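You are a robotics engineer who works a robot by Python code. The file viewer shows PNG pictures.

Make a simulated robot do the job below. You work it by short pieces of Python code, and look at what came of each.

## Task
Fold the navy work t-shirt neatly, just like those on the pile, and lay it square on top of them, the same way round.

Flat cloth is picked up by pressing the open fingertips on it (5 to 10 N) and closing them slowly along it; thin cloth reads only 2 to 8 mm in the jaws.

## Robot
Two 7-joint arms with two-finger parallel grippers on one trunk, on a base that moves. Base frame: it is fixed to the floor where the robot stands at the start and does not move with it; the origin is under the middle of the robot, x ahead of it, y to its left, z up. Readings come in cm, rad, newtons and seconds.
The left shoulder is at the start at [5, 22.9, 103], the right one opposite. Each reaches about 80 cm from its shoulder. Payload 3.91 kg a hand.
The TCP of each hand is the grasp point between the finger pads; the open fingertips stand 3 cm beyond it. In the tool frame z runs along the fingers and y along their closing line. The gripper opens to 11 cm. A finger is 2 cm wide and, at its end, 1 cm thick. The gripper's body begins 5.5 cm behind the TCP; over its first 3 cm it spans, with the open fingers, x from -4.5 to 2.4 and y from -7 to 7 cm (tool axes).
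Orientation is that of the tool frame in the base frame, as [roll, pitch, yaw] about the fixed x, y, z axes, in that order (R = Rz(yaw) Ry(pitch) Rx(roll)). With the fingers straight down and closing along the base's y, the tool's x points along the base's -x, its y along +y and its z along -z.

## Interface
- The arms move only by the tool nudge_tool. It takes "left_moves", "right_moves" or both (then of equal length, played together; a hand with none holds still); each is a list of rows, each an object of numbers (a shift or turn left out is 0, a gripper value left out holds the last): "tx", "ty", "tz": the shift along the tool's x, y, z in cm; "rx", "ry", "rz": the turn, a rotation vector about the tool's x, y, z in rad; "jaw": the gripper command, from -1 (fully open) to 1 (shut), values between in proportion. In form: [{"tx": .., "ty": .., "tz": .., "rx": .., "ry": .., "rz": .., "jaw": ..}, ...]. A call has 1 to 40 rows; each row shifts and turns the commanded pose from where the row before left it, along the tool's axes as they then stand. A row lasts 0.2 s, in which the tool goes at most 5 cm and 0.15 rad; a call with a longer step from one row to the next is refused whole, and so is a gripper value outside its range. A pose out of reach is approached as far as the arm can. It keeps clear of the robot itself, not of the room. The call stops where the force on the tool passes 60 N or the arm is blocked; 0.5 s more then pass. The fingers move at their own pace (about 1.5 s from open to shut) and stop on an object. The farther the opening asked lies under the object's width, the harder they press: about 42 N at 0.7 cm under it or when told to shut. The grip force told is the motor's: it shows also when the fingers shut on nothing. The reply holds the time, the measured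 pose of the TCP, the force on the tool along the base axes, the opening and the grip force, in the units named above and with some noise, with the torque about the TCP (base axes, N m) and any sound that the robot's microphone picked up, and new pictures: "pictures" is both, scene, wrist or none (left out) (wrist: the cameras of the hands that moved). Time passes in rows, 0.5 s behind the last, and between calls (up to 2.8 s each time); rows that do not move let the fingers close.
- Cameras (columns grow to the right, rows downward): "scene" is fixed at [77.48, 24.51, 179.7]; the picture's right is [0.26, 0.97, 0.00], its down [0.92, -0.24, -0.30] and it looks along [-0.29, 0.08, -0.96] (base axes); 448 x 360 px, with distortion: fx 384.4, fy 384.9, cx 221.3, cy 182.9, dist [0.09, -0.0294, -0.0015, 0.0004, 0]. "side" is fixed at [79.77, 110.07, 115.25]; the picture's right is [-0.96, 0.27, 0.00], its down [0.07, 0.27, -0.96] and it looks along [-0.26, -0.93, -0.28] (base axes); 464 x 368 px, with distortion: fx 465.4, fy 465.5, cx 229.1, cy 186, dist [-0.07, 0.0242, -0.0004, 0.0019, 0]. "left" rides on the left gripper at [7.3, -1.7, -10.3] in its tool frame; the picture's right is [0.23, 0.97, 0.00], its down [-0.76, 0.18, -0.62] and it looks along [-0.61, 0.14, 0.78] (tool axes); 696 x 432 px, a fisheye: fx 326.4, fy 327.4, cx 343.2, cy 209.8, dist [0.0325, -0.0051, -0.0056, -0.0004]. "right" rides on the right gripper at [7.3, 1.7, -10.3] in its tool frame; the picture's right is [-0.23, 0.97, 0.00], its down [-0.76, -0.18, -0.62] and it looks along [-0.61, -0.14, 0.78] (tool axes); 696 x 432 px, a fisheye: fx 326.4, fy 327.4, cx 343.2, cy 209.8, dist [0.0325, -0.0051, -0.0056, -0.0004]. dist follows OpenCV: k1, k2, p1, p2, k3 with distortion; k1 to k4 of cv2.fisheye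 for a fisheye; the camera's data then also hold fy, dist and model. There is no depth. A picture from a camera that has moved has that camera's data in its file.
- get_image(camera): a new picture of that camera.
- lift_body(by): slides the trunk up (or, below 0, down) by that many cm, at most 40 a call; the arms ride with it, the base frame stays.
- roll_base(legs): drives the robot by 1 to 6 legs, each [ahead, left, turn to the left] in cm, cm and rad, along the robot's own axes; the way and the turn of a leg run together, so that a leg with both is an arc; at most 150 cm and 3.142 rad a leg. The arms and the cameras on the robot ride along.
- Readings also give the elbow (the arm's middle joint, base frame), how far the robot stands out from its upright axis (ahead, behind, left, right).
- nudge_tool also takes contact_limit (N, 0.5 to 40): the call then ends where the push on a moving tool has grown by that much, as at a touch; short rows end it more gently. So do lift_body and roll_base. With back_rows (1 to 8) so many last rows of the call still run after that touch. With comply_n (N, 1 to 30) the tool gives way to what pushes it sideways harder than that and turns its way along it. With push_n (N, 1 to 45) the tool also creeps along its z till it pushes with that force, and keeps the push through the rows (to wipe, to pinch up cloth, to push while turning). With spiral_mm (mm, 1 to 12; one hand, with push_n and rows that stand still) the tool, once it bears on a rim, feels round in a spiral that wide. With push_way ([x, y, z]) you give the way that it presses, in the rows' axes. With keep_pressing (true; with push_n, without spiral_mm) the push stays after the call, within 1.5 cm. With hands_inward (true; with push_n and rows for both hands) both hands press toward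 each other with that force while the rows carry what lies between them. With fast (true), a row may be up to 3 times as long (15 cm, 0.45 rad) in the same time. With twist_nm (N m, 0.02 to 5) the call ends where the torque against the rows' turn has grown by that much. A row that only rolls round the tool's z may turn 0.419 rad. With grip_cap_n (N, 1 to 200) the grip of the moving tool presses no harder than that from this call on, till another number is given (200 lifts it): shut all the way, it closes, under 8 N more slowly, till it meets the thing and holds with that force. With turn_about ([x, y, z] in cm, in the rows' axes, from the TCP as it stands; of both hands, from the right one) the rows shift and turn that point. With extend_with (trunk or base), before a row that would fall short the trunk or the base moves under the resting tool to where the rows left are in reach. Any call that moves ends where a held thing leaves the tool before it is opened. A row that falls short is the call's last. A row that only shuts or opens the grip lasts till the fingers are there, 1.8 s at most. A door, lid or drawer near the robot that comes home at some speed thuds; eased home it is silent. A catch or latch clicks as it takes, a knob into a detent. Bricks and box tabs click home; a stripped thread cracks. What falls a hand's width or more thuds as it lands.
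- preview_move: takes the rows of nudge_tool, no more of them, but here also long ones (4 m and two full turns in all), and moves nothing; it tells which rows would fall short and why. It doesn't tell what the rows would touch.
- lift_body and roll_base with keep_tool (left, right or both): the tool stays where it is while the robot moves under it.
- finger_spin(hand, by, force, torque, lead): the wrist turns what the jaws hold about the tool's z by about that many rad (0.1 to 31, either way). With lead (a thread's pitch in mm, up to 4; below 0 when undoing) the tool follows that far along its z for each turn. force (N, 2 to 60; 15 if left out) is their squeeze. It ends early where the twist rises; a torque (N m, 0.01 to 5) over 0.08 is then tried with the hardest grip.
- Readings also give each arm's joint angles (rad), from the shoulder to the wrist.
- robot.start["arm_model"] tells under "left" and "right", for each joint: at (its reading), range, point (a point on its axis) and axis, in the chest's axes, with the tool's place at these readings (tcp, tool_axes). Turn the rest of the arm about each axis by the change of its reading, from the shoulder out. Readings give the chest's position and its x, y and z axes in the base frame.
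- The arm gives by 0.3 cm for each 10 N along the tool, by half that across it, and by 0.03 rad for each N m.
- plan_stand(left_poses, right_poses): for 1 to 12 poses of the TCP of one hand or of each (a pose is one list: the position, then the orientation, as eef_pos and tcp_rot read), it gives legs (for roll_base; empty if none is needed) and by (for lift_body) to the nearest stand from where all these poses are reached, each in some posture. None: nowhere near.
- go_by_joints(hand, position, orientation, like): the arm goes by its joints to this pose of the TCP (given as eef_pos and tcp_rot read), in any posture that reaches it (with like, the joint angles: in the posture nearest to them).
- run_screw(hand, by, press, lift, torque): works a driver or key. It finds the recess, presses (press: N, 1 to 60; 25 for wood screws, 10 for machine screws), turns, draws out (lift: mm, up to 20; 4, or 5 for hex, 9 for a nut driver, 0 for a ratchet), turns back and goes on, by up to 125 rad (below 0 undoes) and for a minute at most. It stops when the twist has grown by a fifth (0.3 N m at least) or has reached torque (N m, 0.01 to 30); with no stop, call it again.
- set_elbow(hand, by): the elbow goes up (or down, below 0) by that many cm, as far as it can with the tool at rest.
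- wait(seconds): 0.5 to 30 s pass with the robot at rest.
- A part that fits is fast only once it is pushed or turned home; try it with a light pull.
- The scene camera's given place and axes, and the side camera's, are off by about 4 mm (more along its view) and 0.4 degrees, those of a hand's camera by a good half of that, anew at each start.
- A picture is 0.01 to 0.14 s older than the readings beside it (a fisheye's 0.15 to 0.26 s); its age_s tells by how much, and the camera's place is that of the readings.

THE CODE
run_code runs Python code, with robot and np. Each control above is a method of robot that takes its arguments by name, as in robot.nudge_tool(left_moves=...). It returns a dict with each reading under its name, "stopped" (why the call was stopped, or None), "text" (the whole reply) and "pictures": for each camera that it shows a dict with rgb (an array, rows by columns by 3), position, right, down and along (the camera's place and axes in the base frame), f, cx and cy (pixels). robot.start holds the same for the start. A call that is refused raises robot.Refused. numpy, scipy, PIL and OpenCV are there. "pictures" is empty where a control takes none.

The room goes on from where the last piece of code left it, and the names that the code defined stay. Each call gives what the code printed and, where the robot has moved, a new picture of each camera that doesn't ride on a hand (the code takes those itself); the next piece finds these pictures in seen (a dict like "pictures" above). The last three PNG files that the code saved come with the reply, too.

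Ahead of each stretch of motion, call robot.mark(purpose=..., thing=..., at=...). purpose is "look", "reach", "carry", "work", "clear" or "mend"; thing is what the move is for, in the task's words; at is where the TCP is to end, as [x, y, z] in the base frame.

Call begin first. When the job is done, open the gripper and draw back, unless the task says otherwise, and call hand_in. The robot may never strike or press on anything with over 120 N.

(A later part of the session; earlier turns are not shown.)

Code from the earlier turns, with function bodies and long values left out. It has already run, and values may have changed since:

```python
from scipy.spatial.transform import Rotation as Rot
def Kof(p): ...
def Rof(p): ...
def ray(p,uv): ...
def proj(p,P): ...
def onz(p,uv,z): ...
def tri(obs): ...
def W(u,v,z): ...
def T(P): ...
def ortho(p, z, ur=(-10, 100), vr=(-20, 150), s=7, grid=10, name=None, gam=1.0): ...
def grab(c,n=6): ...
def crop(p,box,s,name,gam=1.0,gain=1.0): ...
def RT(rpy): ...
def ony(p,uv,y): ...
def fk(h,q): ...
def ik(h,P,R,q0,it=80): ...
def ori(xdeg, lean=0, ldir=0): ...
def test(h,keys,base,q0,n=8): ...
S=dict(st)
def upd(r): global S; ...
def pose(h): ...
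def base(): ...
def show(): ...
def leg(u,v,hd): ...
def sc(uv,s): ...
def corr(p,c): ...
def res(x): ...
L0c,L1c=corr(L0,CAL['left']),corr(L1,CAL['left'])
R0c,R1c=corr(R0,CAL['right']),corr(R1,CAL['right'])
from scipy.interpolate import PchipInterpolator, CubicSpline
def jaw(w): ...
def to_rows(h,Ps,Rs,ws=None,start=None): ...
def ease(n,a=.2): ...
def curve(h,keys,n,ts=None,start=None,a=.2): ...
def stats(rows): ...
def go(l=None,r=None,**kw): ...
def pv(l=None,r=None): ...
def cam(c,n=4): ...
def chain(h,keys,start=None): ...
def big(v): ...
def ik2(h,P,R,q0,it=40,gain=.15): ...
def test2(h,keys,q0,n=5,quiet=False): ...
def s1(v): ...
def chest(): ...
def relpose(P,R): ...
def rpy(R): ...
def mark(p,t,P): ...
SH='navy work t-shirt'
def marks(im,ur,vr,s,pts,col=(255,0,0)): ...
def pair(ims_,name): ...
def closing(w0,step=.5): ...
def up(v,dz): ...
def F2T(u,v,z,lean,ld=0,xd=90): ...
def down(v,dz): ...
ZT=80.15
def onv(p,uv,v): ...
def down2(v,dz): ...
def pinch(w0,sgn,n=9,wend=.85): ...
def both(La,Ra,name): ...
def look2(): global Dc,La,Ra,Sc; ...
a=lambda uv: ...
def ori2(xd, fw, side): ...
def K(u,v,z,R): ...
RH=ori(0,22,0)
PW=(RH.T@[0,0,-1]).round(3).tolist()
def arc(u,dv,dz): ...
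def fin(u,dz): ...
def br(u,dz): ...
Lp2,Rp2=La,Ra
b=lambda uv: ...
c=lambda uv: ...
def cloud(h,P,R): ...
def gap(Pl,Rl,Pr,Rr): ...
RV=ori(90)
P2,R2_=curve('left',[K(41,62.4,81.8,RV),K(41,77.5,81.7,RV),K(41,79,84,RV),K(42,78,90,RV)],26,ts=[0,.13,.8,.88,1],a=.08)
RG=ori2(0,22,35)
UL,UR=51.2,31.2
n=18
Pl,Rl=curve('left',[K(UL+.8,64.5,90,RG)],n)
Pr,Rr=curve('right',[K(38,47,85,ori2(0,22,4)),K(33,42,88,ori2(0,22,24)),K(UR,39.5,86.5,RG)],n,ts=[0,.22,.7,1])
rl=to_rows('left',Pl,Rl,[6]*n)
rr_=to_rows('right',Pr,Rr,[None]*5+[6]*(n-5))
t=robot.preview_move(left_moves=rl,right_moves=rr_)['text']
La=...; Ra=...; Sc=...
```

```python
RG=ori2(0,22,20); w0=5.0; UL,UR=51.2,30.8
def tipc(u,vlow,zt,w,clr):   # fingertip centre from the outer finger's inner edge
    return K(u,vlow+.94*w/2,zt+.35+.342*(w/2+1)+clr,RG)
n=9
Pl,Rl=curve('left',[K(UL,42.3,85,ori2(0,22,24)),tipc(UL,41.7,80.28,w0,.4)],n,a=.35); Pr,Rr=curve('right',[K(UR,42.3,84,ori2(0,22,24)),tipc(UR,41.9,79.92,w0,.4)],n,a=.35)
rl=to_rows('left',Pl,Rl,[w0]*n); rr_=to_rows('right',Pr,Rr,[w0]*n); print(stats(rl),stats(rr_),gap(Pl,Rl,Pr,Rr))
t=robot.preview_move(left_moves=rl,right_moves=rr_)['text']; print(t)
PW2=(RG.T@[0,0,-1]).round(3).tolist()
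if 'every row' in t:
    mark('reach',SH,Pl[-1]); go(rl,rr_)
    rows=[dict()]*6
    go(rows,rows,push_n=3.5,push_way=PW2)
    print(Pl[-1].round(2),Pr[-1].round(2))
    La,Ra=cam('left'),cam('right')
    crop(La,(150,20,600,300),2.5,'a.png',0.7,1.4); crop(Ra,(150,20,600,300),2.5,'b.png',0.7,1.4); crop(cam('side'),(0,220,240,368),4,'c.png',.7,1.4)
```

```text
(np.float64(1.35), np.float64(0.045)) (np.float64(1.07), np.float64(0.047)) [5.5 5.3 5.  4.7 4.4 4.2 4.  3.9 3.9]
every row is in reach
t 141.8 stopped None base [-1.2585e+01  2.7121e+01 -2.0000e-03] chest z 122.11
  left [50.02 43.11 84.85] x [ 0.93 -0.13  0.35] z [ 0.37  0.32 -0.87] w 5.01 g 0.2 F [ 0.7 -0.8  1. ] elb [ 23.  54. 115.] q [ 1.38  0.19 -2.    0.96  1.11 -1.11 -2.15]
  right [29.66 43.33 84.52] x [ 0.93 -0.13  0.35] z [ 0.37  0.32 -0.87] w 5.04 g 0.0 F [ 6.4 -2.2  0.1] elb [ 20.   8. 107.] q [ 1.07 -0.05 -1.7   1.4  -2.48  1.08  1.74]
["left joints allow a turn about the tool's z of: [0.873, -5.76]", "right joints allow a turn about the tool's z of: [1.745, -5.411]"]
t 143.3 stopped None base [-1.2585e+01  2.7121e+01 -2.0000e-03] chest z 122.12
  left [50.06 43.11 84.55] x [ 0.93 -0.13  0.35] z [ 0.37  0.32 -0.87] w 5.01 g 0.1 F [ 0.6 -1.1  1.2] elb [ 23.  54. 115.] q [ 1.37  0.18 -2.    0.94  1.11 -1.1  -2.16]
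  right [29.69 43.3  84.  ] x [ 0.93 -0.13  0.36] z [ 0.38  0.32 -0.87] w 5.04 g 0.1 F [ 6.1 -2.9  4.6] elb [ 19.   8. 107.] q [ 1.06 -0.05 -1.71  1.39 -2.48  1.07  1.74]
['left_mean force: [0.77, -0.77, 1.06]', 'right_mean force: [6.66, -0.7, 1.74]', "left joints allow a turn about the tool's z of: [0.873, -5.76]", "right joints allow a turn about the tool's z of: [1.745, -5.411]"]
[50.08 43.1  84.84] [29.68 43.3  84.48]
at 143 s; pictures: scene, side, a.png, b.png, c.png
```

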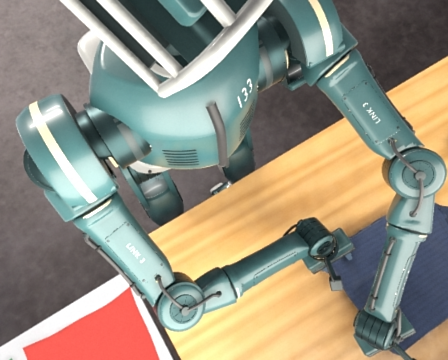

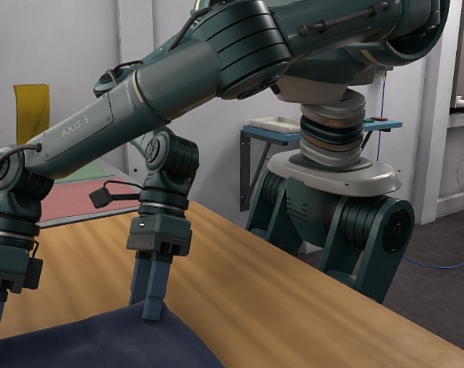

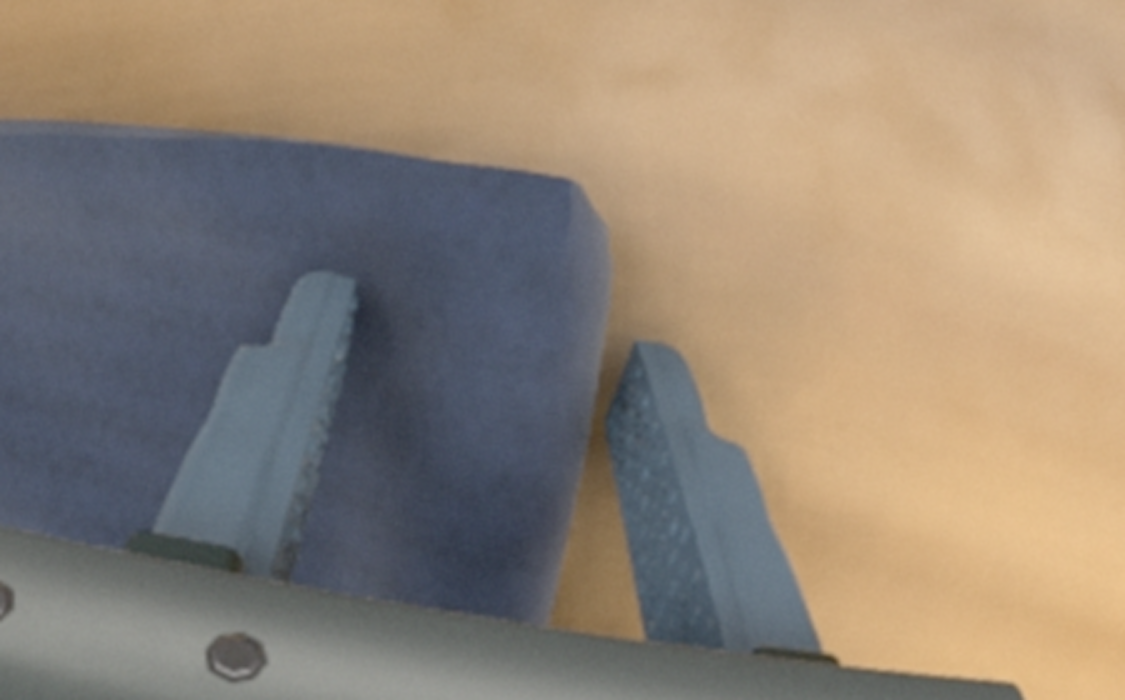

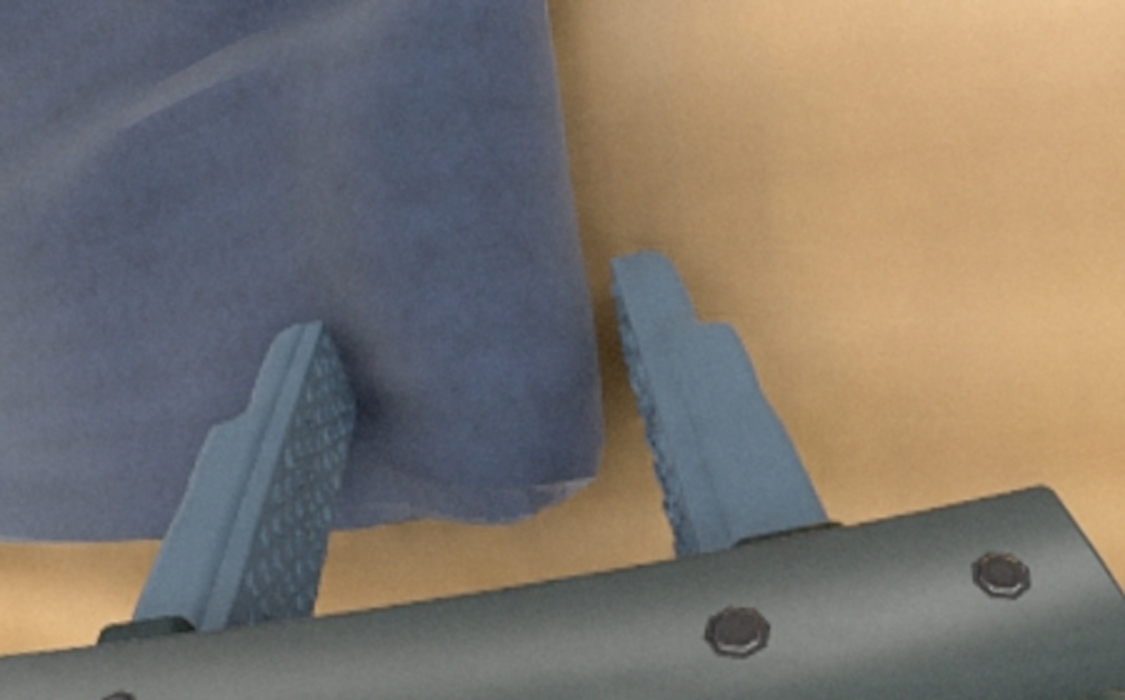

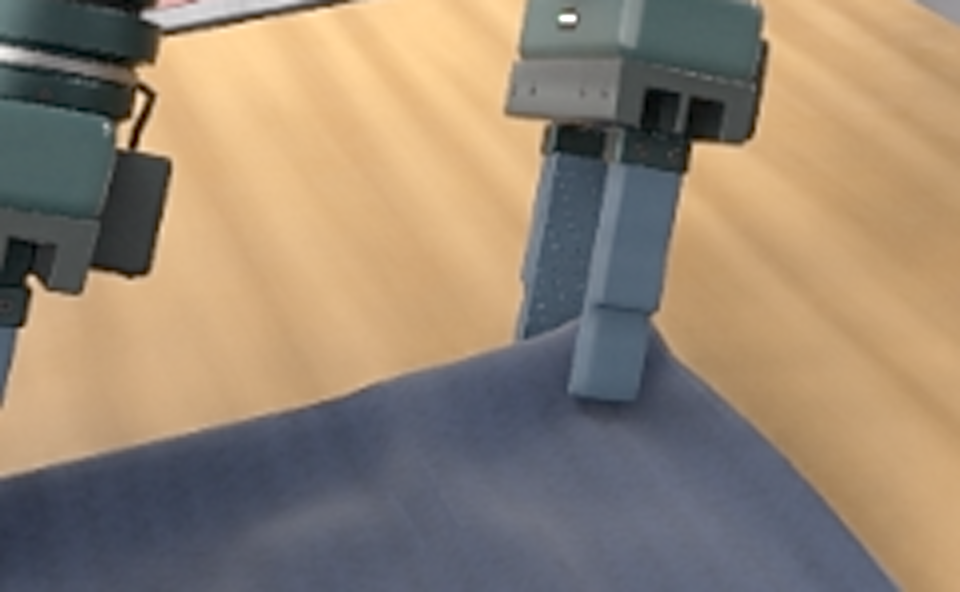

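```python
n=12; ws=np.linspace(w0,.8,n+1)[1:]; adv=np.linspace(0,1.3,n+1)[1:]
kl=[tipc(UL,41.7+a_,80.28,w,0.0) for w,a_ in zip(ws,adv)]; kr=[tipc(UR,41.9+a_,79.92,w,0.0) for w,a_ in zip(ws,adv)]
rl=to_rows('left',[k[0] for k in kl],[k[1] for k in kl],list(ws))+[dict(jaw=1),dict()]
rr_=to_rows('right',[k[0] for k in kr],[k[1] for k in kr],list(ws))+[dict(jaw=1),dict()]
mark('work',SH,kl[-1][0]); go(rl,rr_)
La,Ra=cam('left'),cam('right')
crop(La,(150,20,600,300),2.5,'a.png',0.7,1.4); crop(Ra,(150,20,600,300),2.5,'b.png',0.7,1.4); crop(cam('side'),(0,220,240,368),4,'c.png',.7,1.4)
```

```text
t 148.3 stopped stopped in row 10 (left hand): the held thing left the tool; the commanded pose is now the measured one base [-1.2585e+01  2.7121e+01 -2.0000e-03] chest z 122.11
  left [50.06 42.62 84.04] x [ 0.92 -0.13  0.36] z [ 0.38  0.32 -0.87] w 1.54 g 2.1 F [-0.3 -1.1  2.3] elb [ 23.  54. 115.] q [ 1.36  0.17 -2.    0.93  1.1  -1.09 -2.15]
  right [29.62 42.77 83.65] x [ 0.93 -0.13  0.35] z [ 0.38  0.32 -0.87] w 1.51 g 3.9 F [ 7.1 -1.9  2.6] elb [ 19.   7. 107.] q [ 1.05 -0.03 -1.71  1.41 -2.5   1.05  1.74]
["left joints allow a turn about the tool's z of: [0.873, -5.76]", "right joints allow a turn about the tool's z of: [1.745, -5.411]", 'stopped in row 10 (left hand): the held thing left the tool; the commanded pose is now the measured one']
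at 148 s; pictures: scene, side, a.png, b.png, c.png
```

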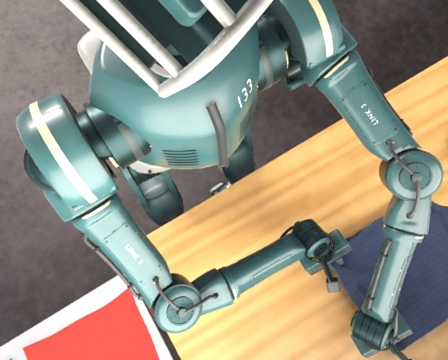

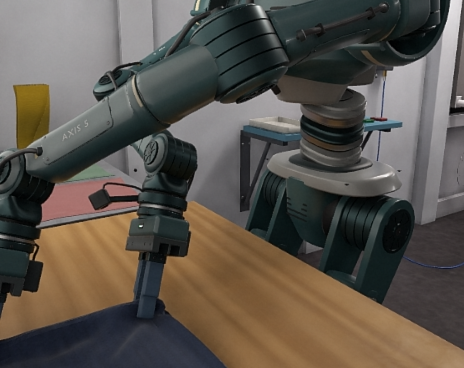

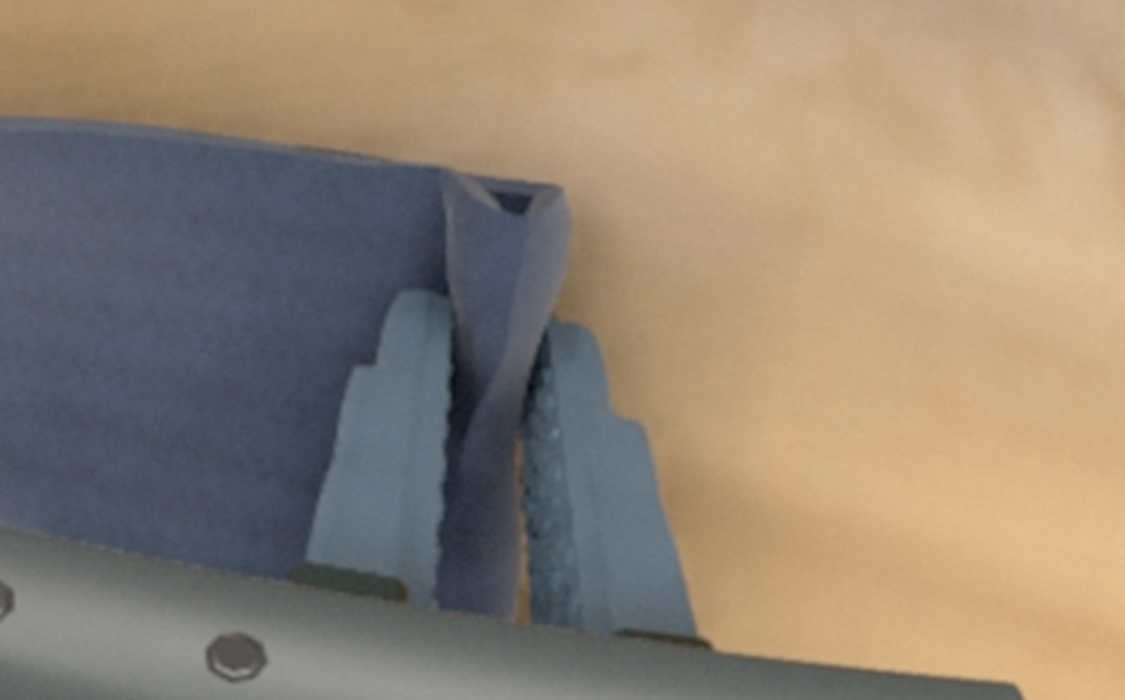

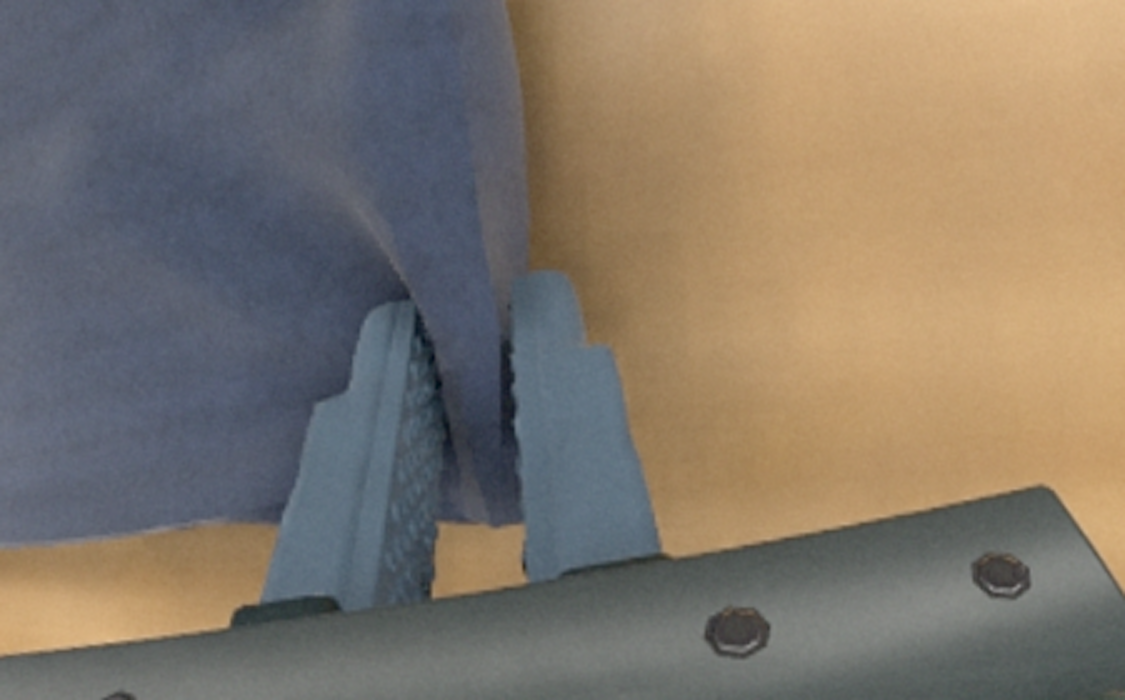

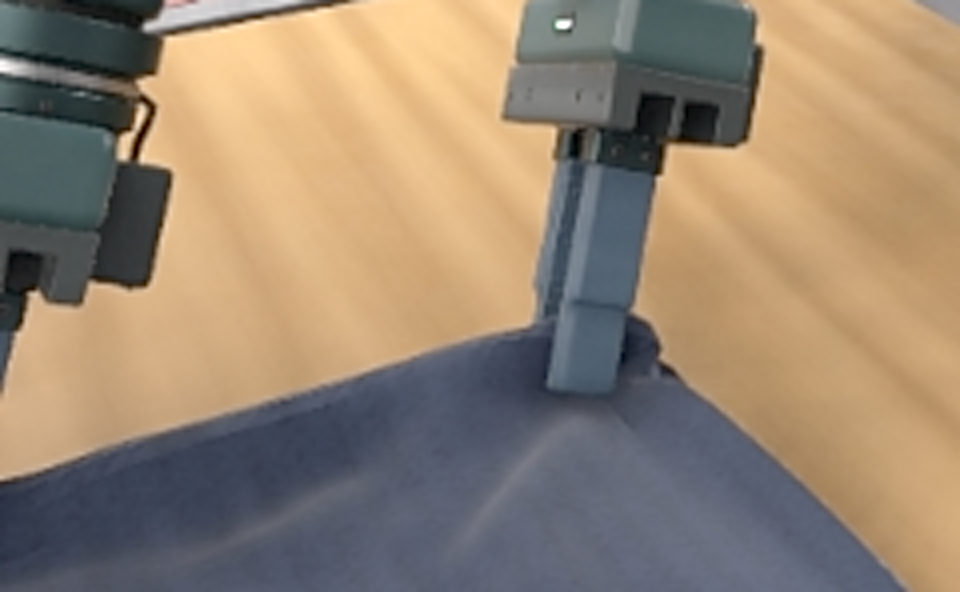

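```python
rows=[dict(jaw=1),dict(),dict()]
go(rows,rows)
n=20
def lift(u,dz): return [K(u,44.3,88+dz,ori2(0,22,18)),K(u,46,105+dz,ori2(0,22,9)),K(u,45,124+dz,ori2(0,22,3))]
Pl,Rl=curve('left',lift(UL+.1,0),n,a=.3); Pr,Rr=curve('right',lift(UR-.1,-.35),n,a=.3)
rl=to_rows('left',Pl,Rl); rr_=to_rows('right',Pr,Rr); print(stats(rl),stats(rr_),gap(Pl,Rl,Pr,Rr).min())
t=robot.preview_move(left_moves=rl,right_moves=rr_)['text']; print(t)
if 'every row' in t and min(S['left_width'],S['right_width'])>.4:
    mark('carry',SH,Pl[-1]); go(rl,rr_)
La,Ra=cam('left',6),cam('right',6); both(La,Ra,'b.png'); crop(cam('side'),(0,0,464,368),2.2,'c.png',.7,1.4)
```

```text
t 153.8 stopped None base [-1.2594e+01  2.7124e+01 -2.0000e-03] chest z 122.07
  left [50.13 42.68 84.19] x [ 0.92 -0.13  0.36] z [ 0.38  0.32 -0.87] w 0.84 g 13.7 F [-0.5  0.4  4.8] elb [ 23.  54. 115.] q [ 1.36  0.17 -2.    0.92  1.1  -1.09 -2.16]
  right [29.6  42.98 83.97] x [ 0.93 -0.13  0.36] z [ 0.38  0.33 -0.86] w 0.7 g 34.0 F [ 6.7 -0.1  7.6] elb [ 19.   7. 107.] q [ 1.06 -0.04 -1.71  1.41 -2.5   1.05  1.74]
['left_mean force: [-0.63, 0.12, 4.85]', 'right_mean force: [6.5, 1.61, 7.34]', "left joints allow a turn about the tool's z of: [0.873, -5.76]", "right joints allow a turn about the tool's z of: [1.745, -5.411]"]
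(np.float64(2.74), np.float64(0.025)) (np.float64(2.73), np.float64(0.025)) 3.9
every row is in reach
t 158.3 stopped None base [-1.2594e+01  2.7124e+01 -2.0000e-03] chest z 122.11
  left [ 50.27  45.   126.55] x [ 0.93 -0.02  0.37] z [ 0.37  0.04 -0.93] w 0.78 g 12.5 F [-0.3 -0.9  0.6] elb [ 19.  60. 134.] q [ 2.01  0.38 -1.62  1.    1.6  -1.6  -2.55]
  right [ 29.88  45.13 125.89] x [ 0.93 -0.01  0.37] z [ 0.37  0.04 -0.93] w 0.62 g 31.5 F [ 7.9 -2.7 -1. ] elb [ 18.  16. 136.] q [ 2.06 -0.31 -1.39  1.07 -1.55  1.71  1.41]
["left joints allow a turn about the tool's z of: [0.349, -5.585]", "right joints allow a turn about the tool's z of: [1.571, -0.175]"]
at 159 s; pictures: scene, side, b.png, c.png
```

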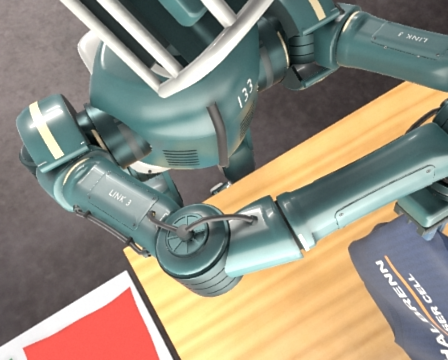

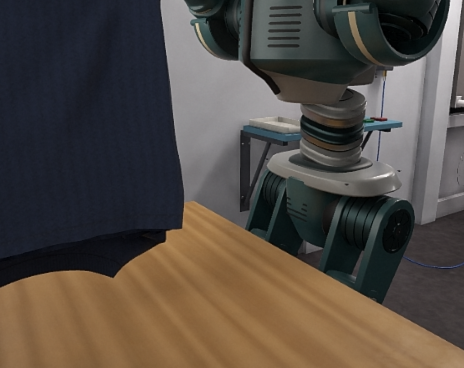

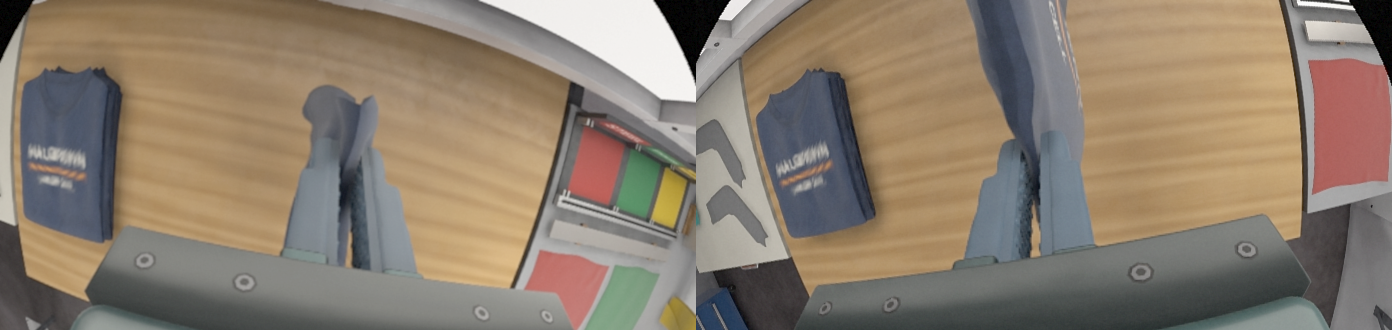

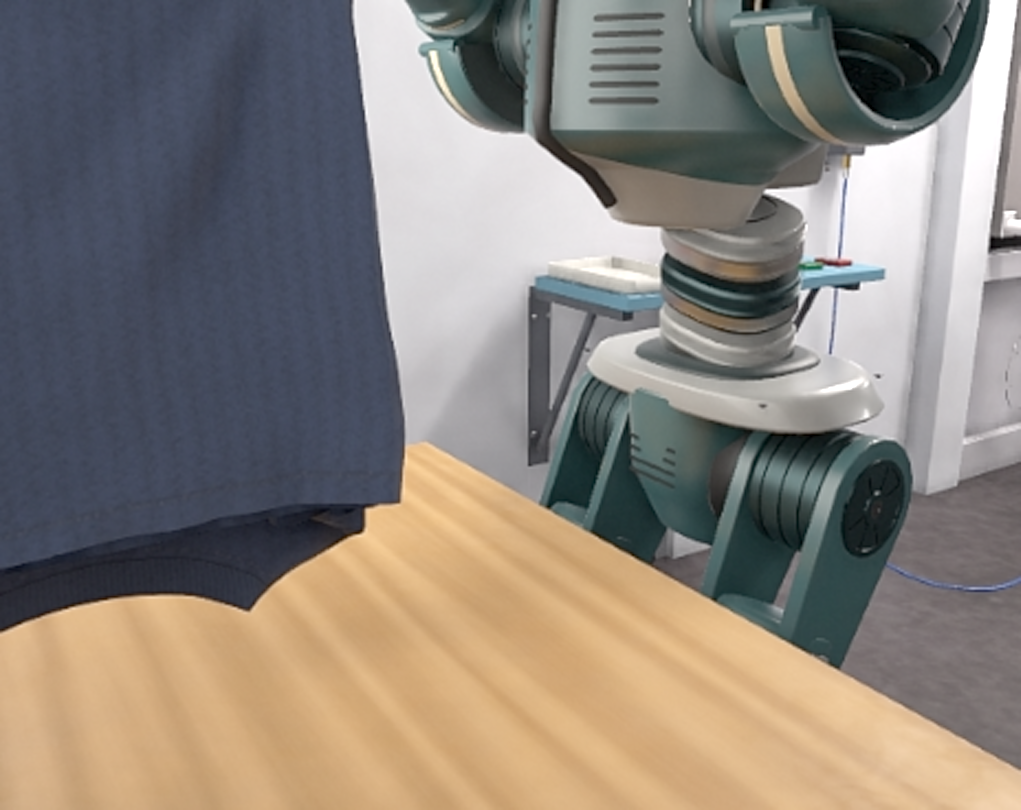

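```python
L5,R5=cam('left',10),cam('right',10); D5=cam('side',6); S5=cam('scene',6)
ur,vr=(15,65),(82,122)
pair([ortho(p,84.8,ur=ur,vr=vr,s=11,grid=5,gam=.65) for p in (L5,R5,L1c)],'a.png')
pair([ortho(p,84.8,ur=ur,vr=vr,s=11,grid=5,gam=.65) for p in (Lp2,Rp2,R1c)],'b.png')
print('collar tip',onv(D5,[(113,277)],44).round(1),'shoulder',onv(D5,[(165,242)],44).round(1),'hem',onv(D5,[(182,228),(0,259)],48).round(1))
ortho(L5,ZT,ur=(-5,80),vr=(-5,130),s=8,grid=10,gam=.8,name='c.png')
```

```text
collar tip [[34.8 44.  88.5]] shoulder [[27.5 44.  91.5]] hem [[27.  48.  94.7]
 [47.3 48.  95.6]]
at 159 s; pictures: a.png, b.png, c.png
```

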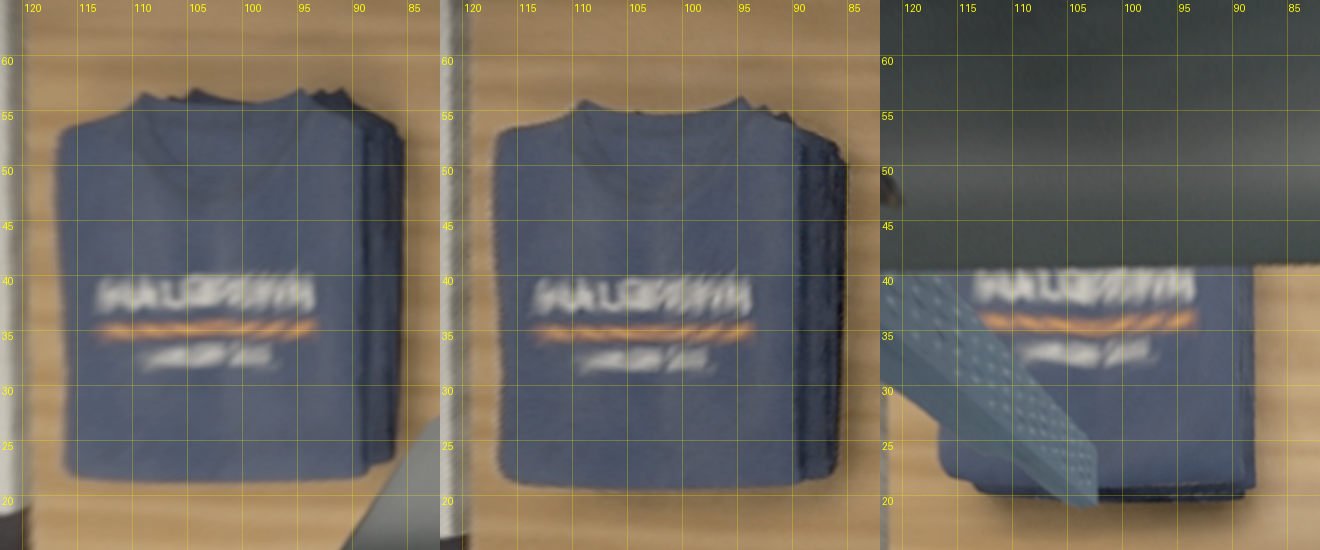

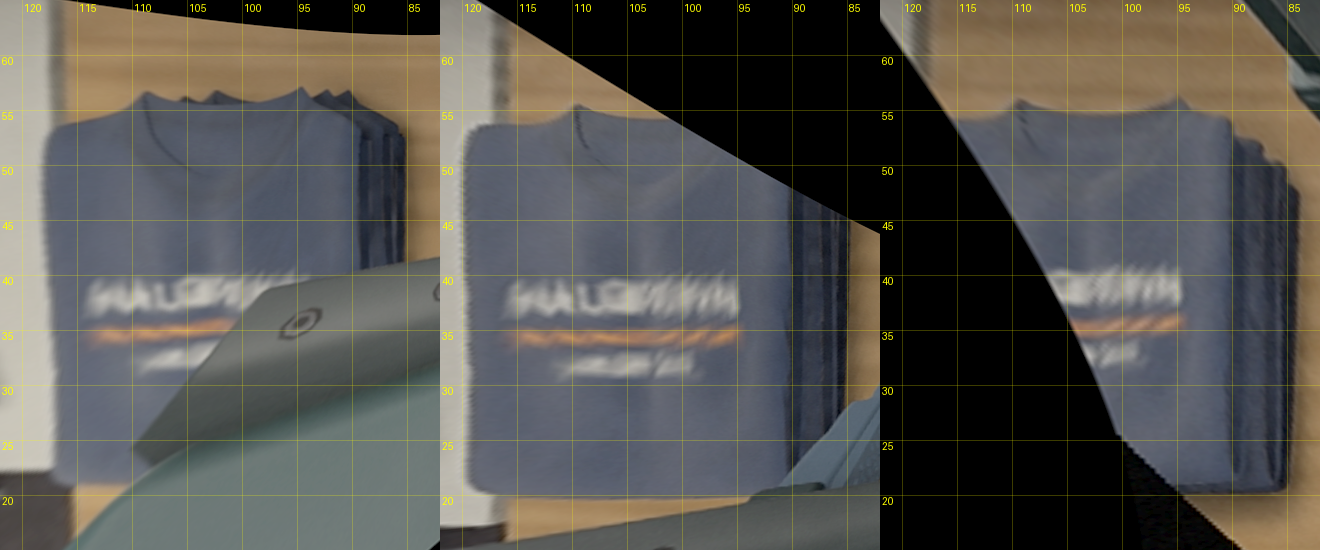

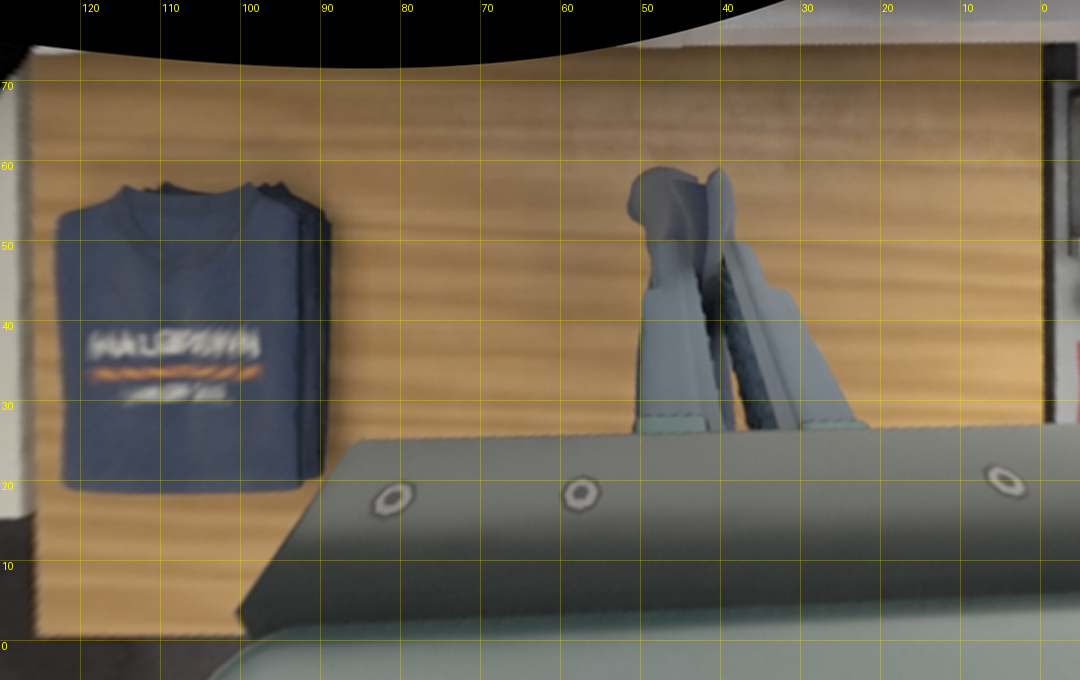

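```python
HALF=10.3
def rig(cu,cv,cz,yaw,phi):
    Rz=Rot.from_euler('z',yaw,degrees=True).as_matrix()
    R=Rz@ori2(0,22,-phi)
    e=Rz@[1,0,0]
    return K(cu+HALF*e[0],cv+HALF*e[1],cz,R),K(cu-HALF*e[0],cv-HALF*e[1],cz-.38,R)
def rigpath(keys,n,a=.25,ts=None):
    k=np.array(keys,float)
    if ts is None:
        d=np.linalg.norm(np.diff(k,axis=0)*[1,1,1,.2,.1],axis=1); ts=np.r_[0,np.cumsum(d)]/d.sum()
    v=PchipInterpolator(ts,k)(np.clip(ease(n,a),0,1)); o=[rig(*x) for x in v]
    return np.array([x[0][0] for x in o]),np.array([x[0][1] for x in o]),np.array([x[1][0] for x in o]),np.array([x[1][1] for x in o])
print(rig(41,45,123.8,0,-3)[0][0],rig(41,45,123.8,0,-3)[1][0],rig(41,45,123.8,90,40)[0][1].round(2))
BU=-14; du=base()[0]-BU; cv=base()[1]+8
turn=[(41,45,123.8,0,-3),(46,39,125,45,12),(60.5+du,cv,125,90,50)]
A1=rigpath(turn,24)
lay=[(60.5,125,50),(58.5,119,50),(54.5,114.3,48),(49,112.3,46),(36.5,100,42),(26,89.8,38),(22,87.2,38)]
A2=rigpath([(u+du,cv,z,90,p) for u,z,p in lay],15)
cat=[np.concatenate([a_,b_]) for a_,b_ in zip(A1,A2)]
rl=to_rows('left',cat[0],cat[1]); rr_=to_rows('right',cat[2],cat[3]); print(stats(rl[:24]),stats(rr_[:24]),gap(*cat).min())
pv(rl,rr_)
```

```text
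[ 50.17618022  44.85442484 126.57773954] [ 29.57618022  44.85442484 126.19773954] [[-0.24  0.77  0.6 ]
 [ 0.93 -0.    0.37]
 [ 0.29  0.64 -0.71]]
(np.float64(0.89), np.float64(0.112)) (np.float64(2.18), np.float64(0.112)) 4.0
right hand would fall short: row 37, 38, 39 (row 37: joint 5 at its end (1 is at the shoulder); short by 1.3 cm and 0.0 rad; another posture of the arm reaches the last pose; with extend_with the robot looks for a place from which the rows are in reach)
at 159 s; pictures: scene, side
```

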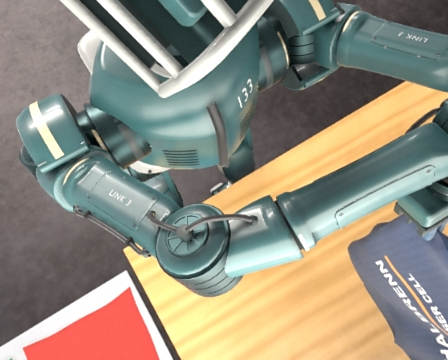

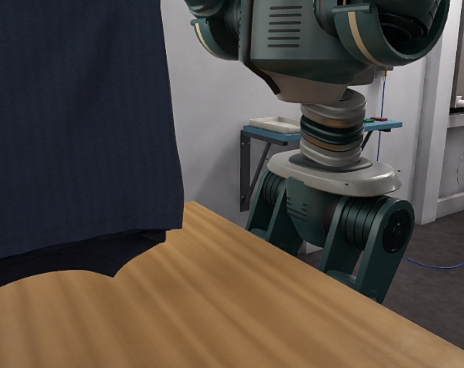

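```python
def trial(BU,off,phis):
    du=base()[0]-BU; cv=base()[1]+off
    A1=rigpath([(41,45,123.8,0,-3),(46,(45+cv)/2-1,125,45,12),(60.5+du,cv,125,90,phis[0])],22)
    lay=[(60.5,125),(58.5,119),(54.5,114.3),(49,112.3),(36.5,100),(26,89.8),(22,87.2),(20,87.2)]
    A2=rigpath([(u+du,cv,z,90,p) for (u,z),p in zip(lay,phis)],16)
    cat=[np.concatenate([a_,b_]) for a_,b_ in zip(A1,A2)]
    print(BU,off,phis,robot.preview_move(left_moves=to_rows('left',cat[0],cat[1]),right_moves=to_rows('right',cat[2],cat[3]))['text'][:170])
trial(-14,8,[50,49,45,40,30,25,25,25])
trial(-14,2,[50,49,45,40,34,32,32,32])
trial(-17,5,[58,55,50,45,36,32,32,32])
trial(-14,8,[50,49,45,38,25,18,18,18])
```

```text
-14 8 [50, 49, 45, 40, 30, 25, 25, 25] every row is in reach
-14 2 [50, 49, 45, 40, 34, 32, 32, 32] every row is in reach
-17 5 [58, 55, 50, 45, 36, 32, 32, 32] every row is in reach
-14 8 [50, 49, 45, 38, 25, 18, 18, 18] every row is in reach
at 159 s; pictures: scene, side
```

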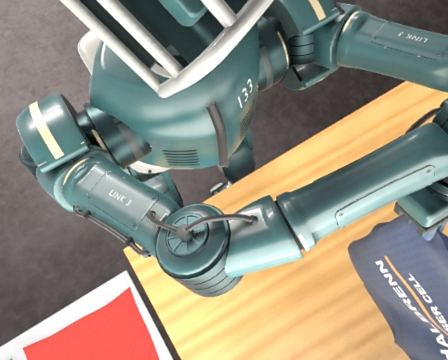

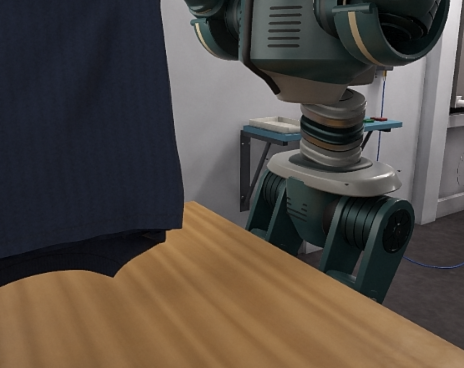

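```python
BU=-15.3; OFF=4; CV=102.65
du=base()[0]-BU; cv=base()[1]+OFF
A1=rigpath([(41,45,123.8,0,-3),(46,37,125,45,12),(60.5+du,cv,125,90,53)],24,a=.3)
rl=to_rows('left',A1[0],A1[1],[0]*24); rr_=to_rows('right',A1[2],A1[3],[0]*24); print(stats(rl),stats(rr_))
t=robot.preview_move(left_moves=rl,right_moves=rr_)['text']; print(t)
if 'every row' in t:
    mark('carry',SH,A1[0][-1]); r=go(rl,rr_)
    if r['stopped'] is None:
        crop(cam('side'),(0,0,464,368),2.2,'c.png',.7,1.4)
        mark('carry',SH,A1[0][-1]+[-du,CV-cv,0])
        r=upd(robot.roll_base(legs=[leg(BU,CV-OFF,0)])); show()
    La,Ra=cam('left',6),cam('right',6); both(La,Ra,'b.png')
    pair([ortho(p,84.8,ur=(10,75),vr=(75,130),s=9,grid=5,gam=.65) for p in (La,Ra)],'a.png')
```

```text
(np.float64(1.04), np.float64(0.114)) (np.float64(2.45), np.float64(0.114))
every row is in reach
t 164.4 stopped None base [-1.2585e+01  2.7121e+01 -2.0000e-03] chest z 122.05
  left [ 60.97  40.25 126.6 ] x [-0.3   0.93  0.23] z [ 0.74  0.38 -0.56] w 0.76 g 11.3 F [ 0.5 -2.9 -0.4] elb [ 22.  49. 132.] q [ 1.93  0.02 -1.83  0.67  1.11 -1.26 -0.66]
  right [ 60.92  19.59 126.15] x [-0.29  0.93  0.23] z [ 0.74  0.37 -0.56] w 0.62 g 30.5 F [ 3.4 -0.1 -0.9] elb [ 23.  -2. 127.] q [ 1.74  0.28 -1.33  0.89 -1.78  0.93 -1.11]
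["left joints allow a turn about the tool's z of: [2.269, -3.84]", "right joints allow a turn about the tool's z of: [4.189, -1.92]"]
t 171.3 stopped None base [-1.5562e+01  9.9378e+01  8.0000e-03] chest z 122.04
  left [ 57.85 112.83 126.63] x [-0.31  0.92  0.23] z [ 0.74  0.38 -0.56] w 0.76 g 11.8 F [ 0.4 -2.8 -0.5] elb [ 19. 121. 133.] q [ 1.93  0.02 -1.83  0.67  1.11 -1.26 -0.66]
  right [ 57.88  92.17 126.17] x [-0.3   0.93  0.23] z [ 0.74  0.38 -0.56] w 0.62 g 30.6 F [ 3.3 -0.1 -0.8] elb [ 20.  70. 127.] q [ 1.74  0.28 -1.33  0.89 -1.78  0.93 -1.11]
at 172 s; pictures: scene, side, c.png, b.png, a.png
```

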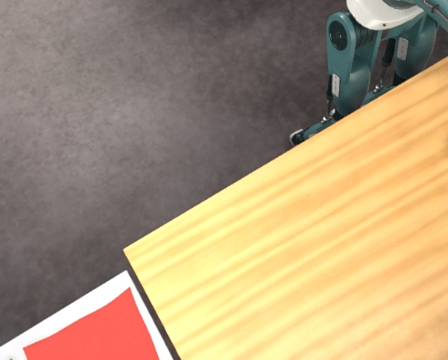

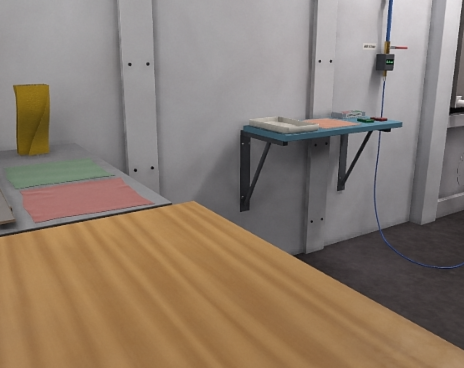

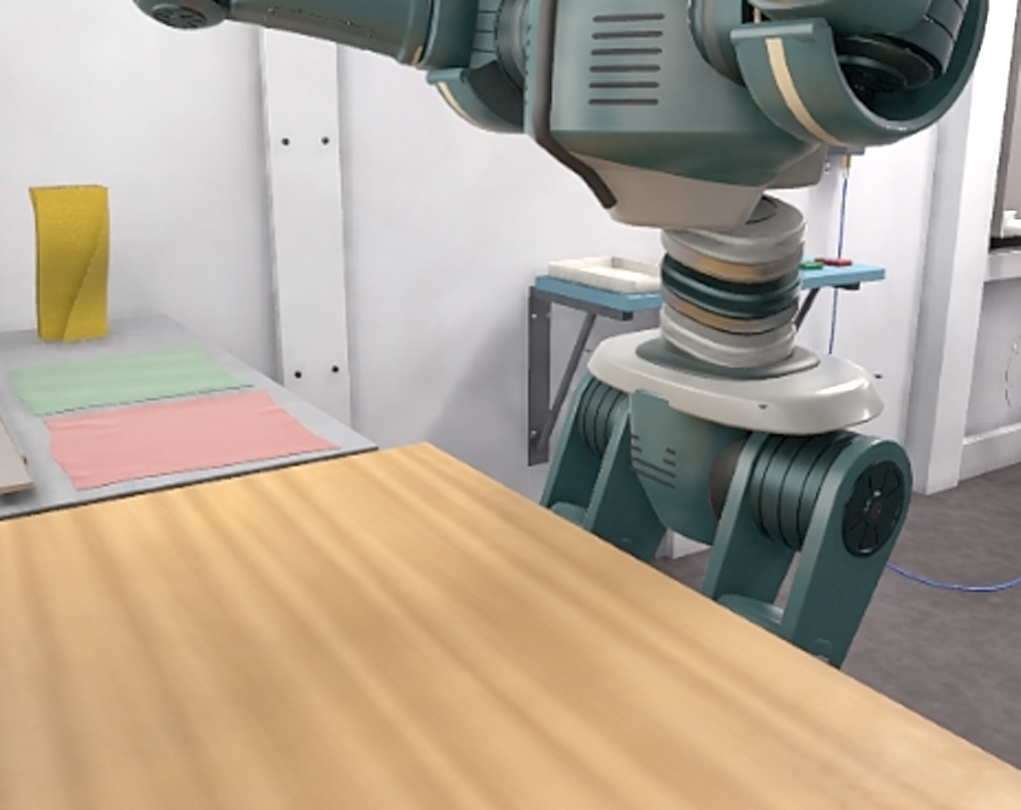

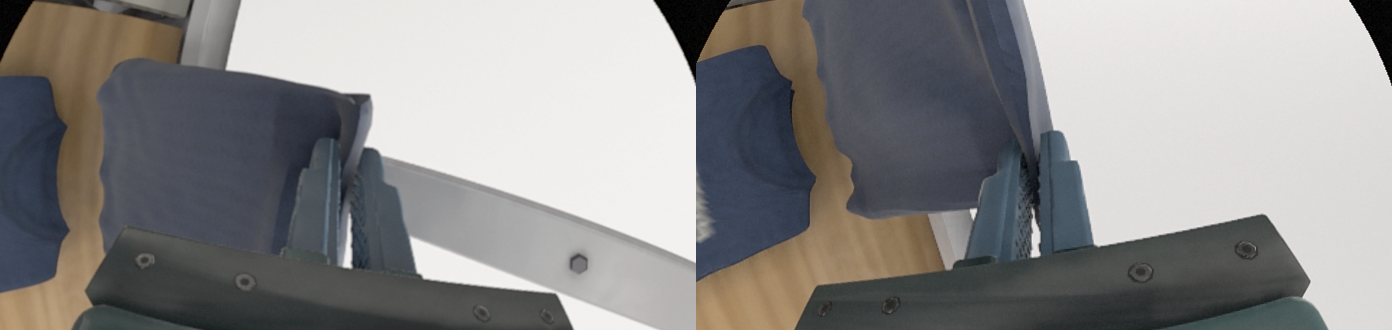

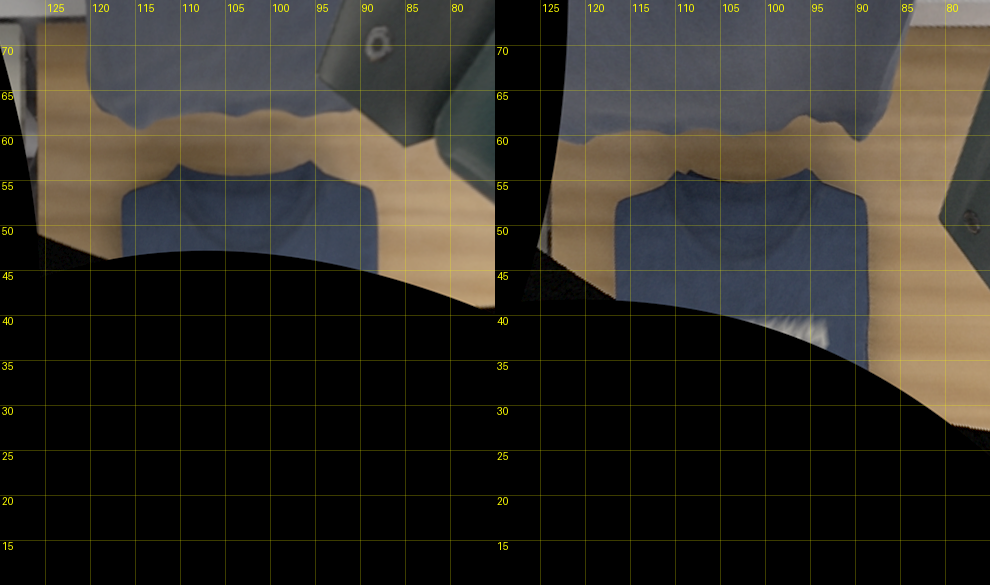

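```python
print(T(La['position']).round(1),T(Ra['position']).round(1))
pair([ortho(p,96,ur=(45,70),vr=(80,125),s=13,grid=5,gam=.65) for p in (La,Ra)],'a.png')
pair([ortho(p,84.3,ur=(40,65),vr=(80,125),s=13,grid=5,gam=.65) for p in (La,Ra)],'b.png')
```

```text
[ 47.5 116.1 132.8] [ 49.1  94.7 135.3]
at 172 s; pictures: a.png, b.png
```

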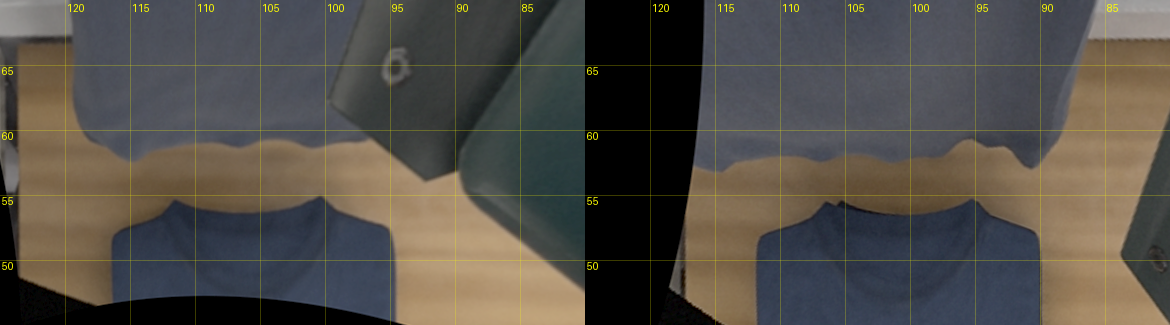

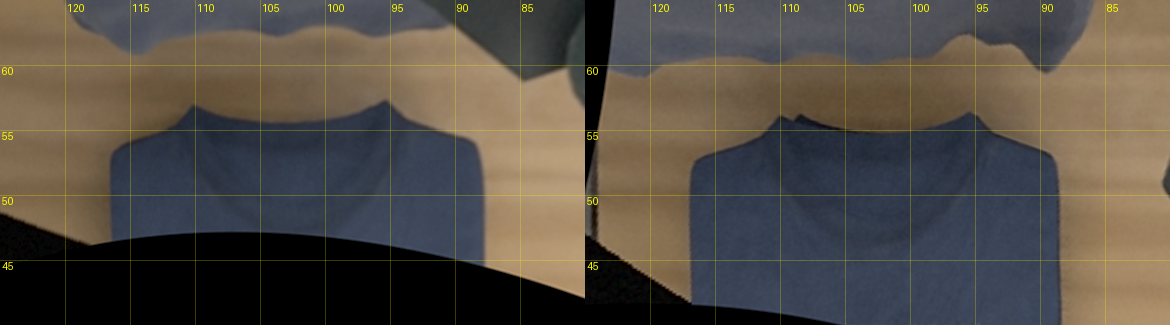

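```python
CV=102.2
k1=[(60.1,103.65,125,90,53),(57.7,CV,118.5,90,51),(55.5,CV,114.3,90,48),(50,CV,112.9,90,45),(45.5,CV,110.6,90,41)]
A2=rigpath(k1,18,a=.2)
rl=to_rows('left',A2[0],A2[1]); rr_=to_rows('right',A2[2],A2[3]); print(stats(rl),stats(rr_))
k2=[k1[-1],(35,CV,100.2,90,35),(26.5,CV,91.2,90,32),(22.5,CV,87.6,90,32)]
A3=rigpath(k2,18,a=.25)
cat=[np.concatenate([a_,b_]) for a_,b_ in zip(A2,A3)]
t=robot.preview_move(left_moves=to_rows('left',cat[0],cat[1]),right_moves=to_rows('right',cat[2],cat[3]))['text']; print(t)
if 'every row' in t:
    mark('carry',SH,A2[0][-1]); go(rl,rr_)
    La,Ra=cam('left',6),cam('right',6); both(La,Ra,'b.png')
    pair([ortho(p,85.2,ur=(25,70),vr=(80,125),s=13,grid=5,gam=.65) for p in (La,Ra)],'a.png')
```

```text
(np.float64(1.58), np.float64(0.019)) (np.float64(1.58), np.float64(0.019))
every row is in reach
t 176.0 stopped None base [-1.5559e+01  9.9387e+01  8.0000e-03] chest z 122.14
  left [ 43.66 111.46 112.64] x [-0.24  0.93  0.28] z [ 0.61  0.37 -0.7 ] w 0.76 g 10.7 F [ 0.5 -2.3  0.1] elb [ 18. 131. 131.] q [ 1.9   0.32 -1.89  1.55  1.1  -1.52 -0.18]
  right [ 43.62  90.85 112.3 ] x [-0.25  0.93  0.28] z [ 0.61  0.37 -0.7 ] w 0.62 g 30.5 F [ 3.6 -0.4 -0.2] elb [ 15.  59. 122.] q [ 1.54  0.67 -1.42  1.71 -1.99  1.01 -0.57]
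["left joints allow a turn about the tool's z of: [2.793, -4.363]", "right joints allow a turn about the tool's z of: [4.363, -2.443]"]
at 176 s; pictures: scene, side, b.png, a.png
```

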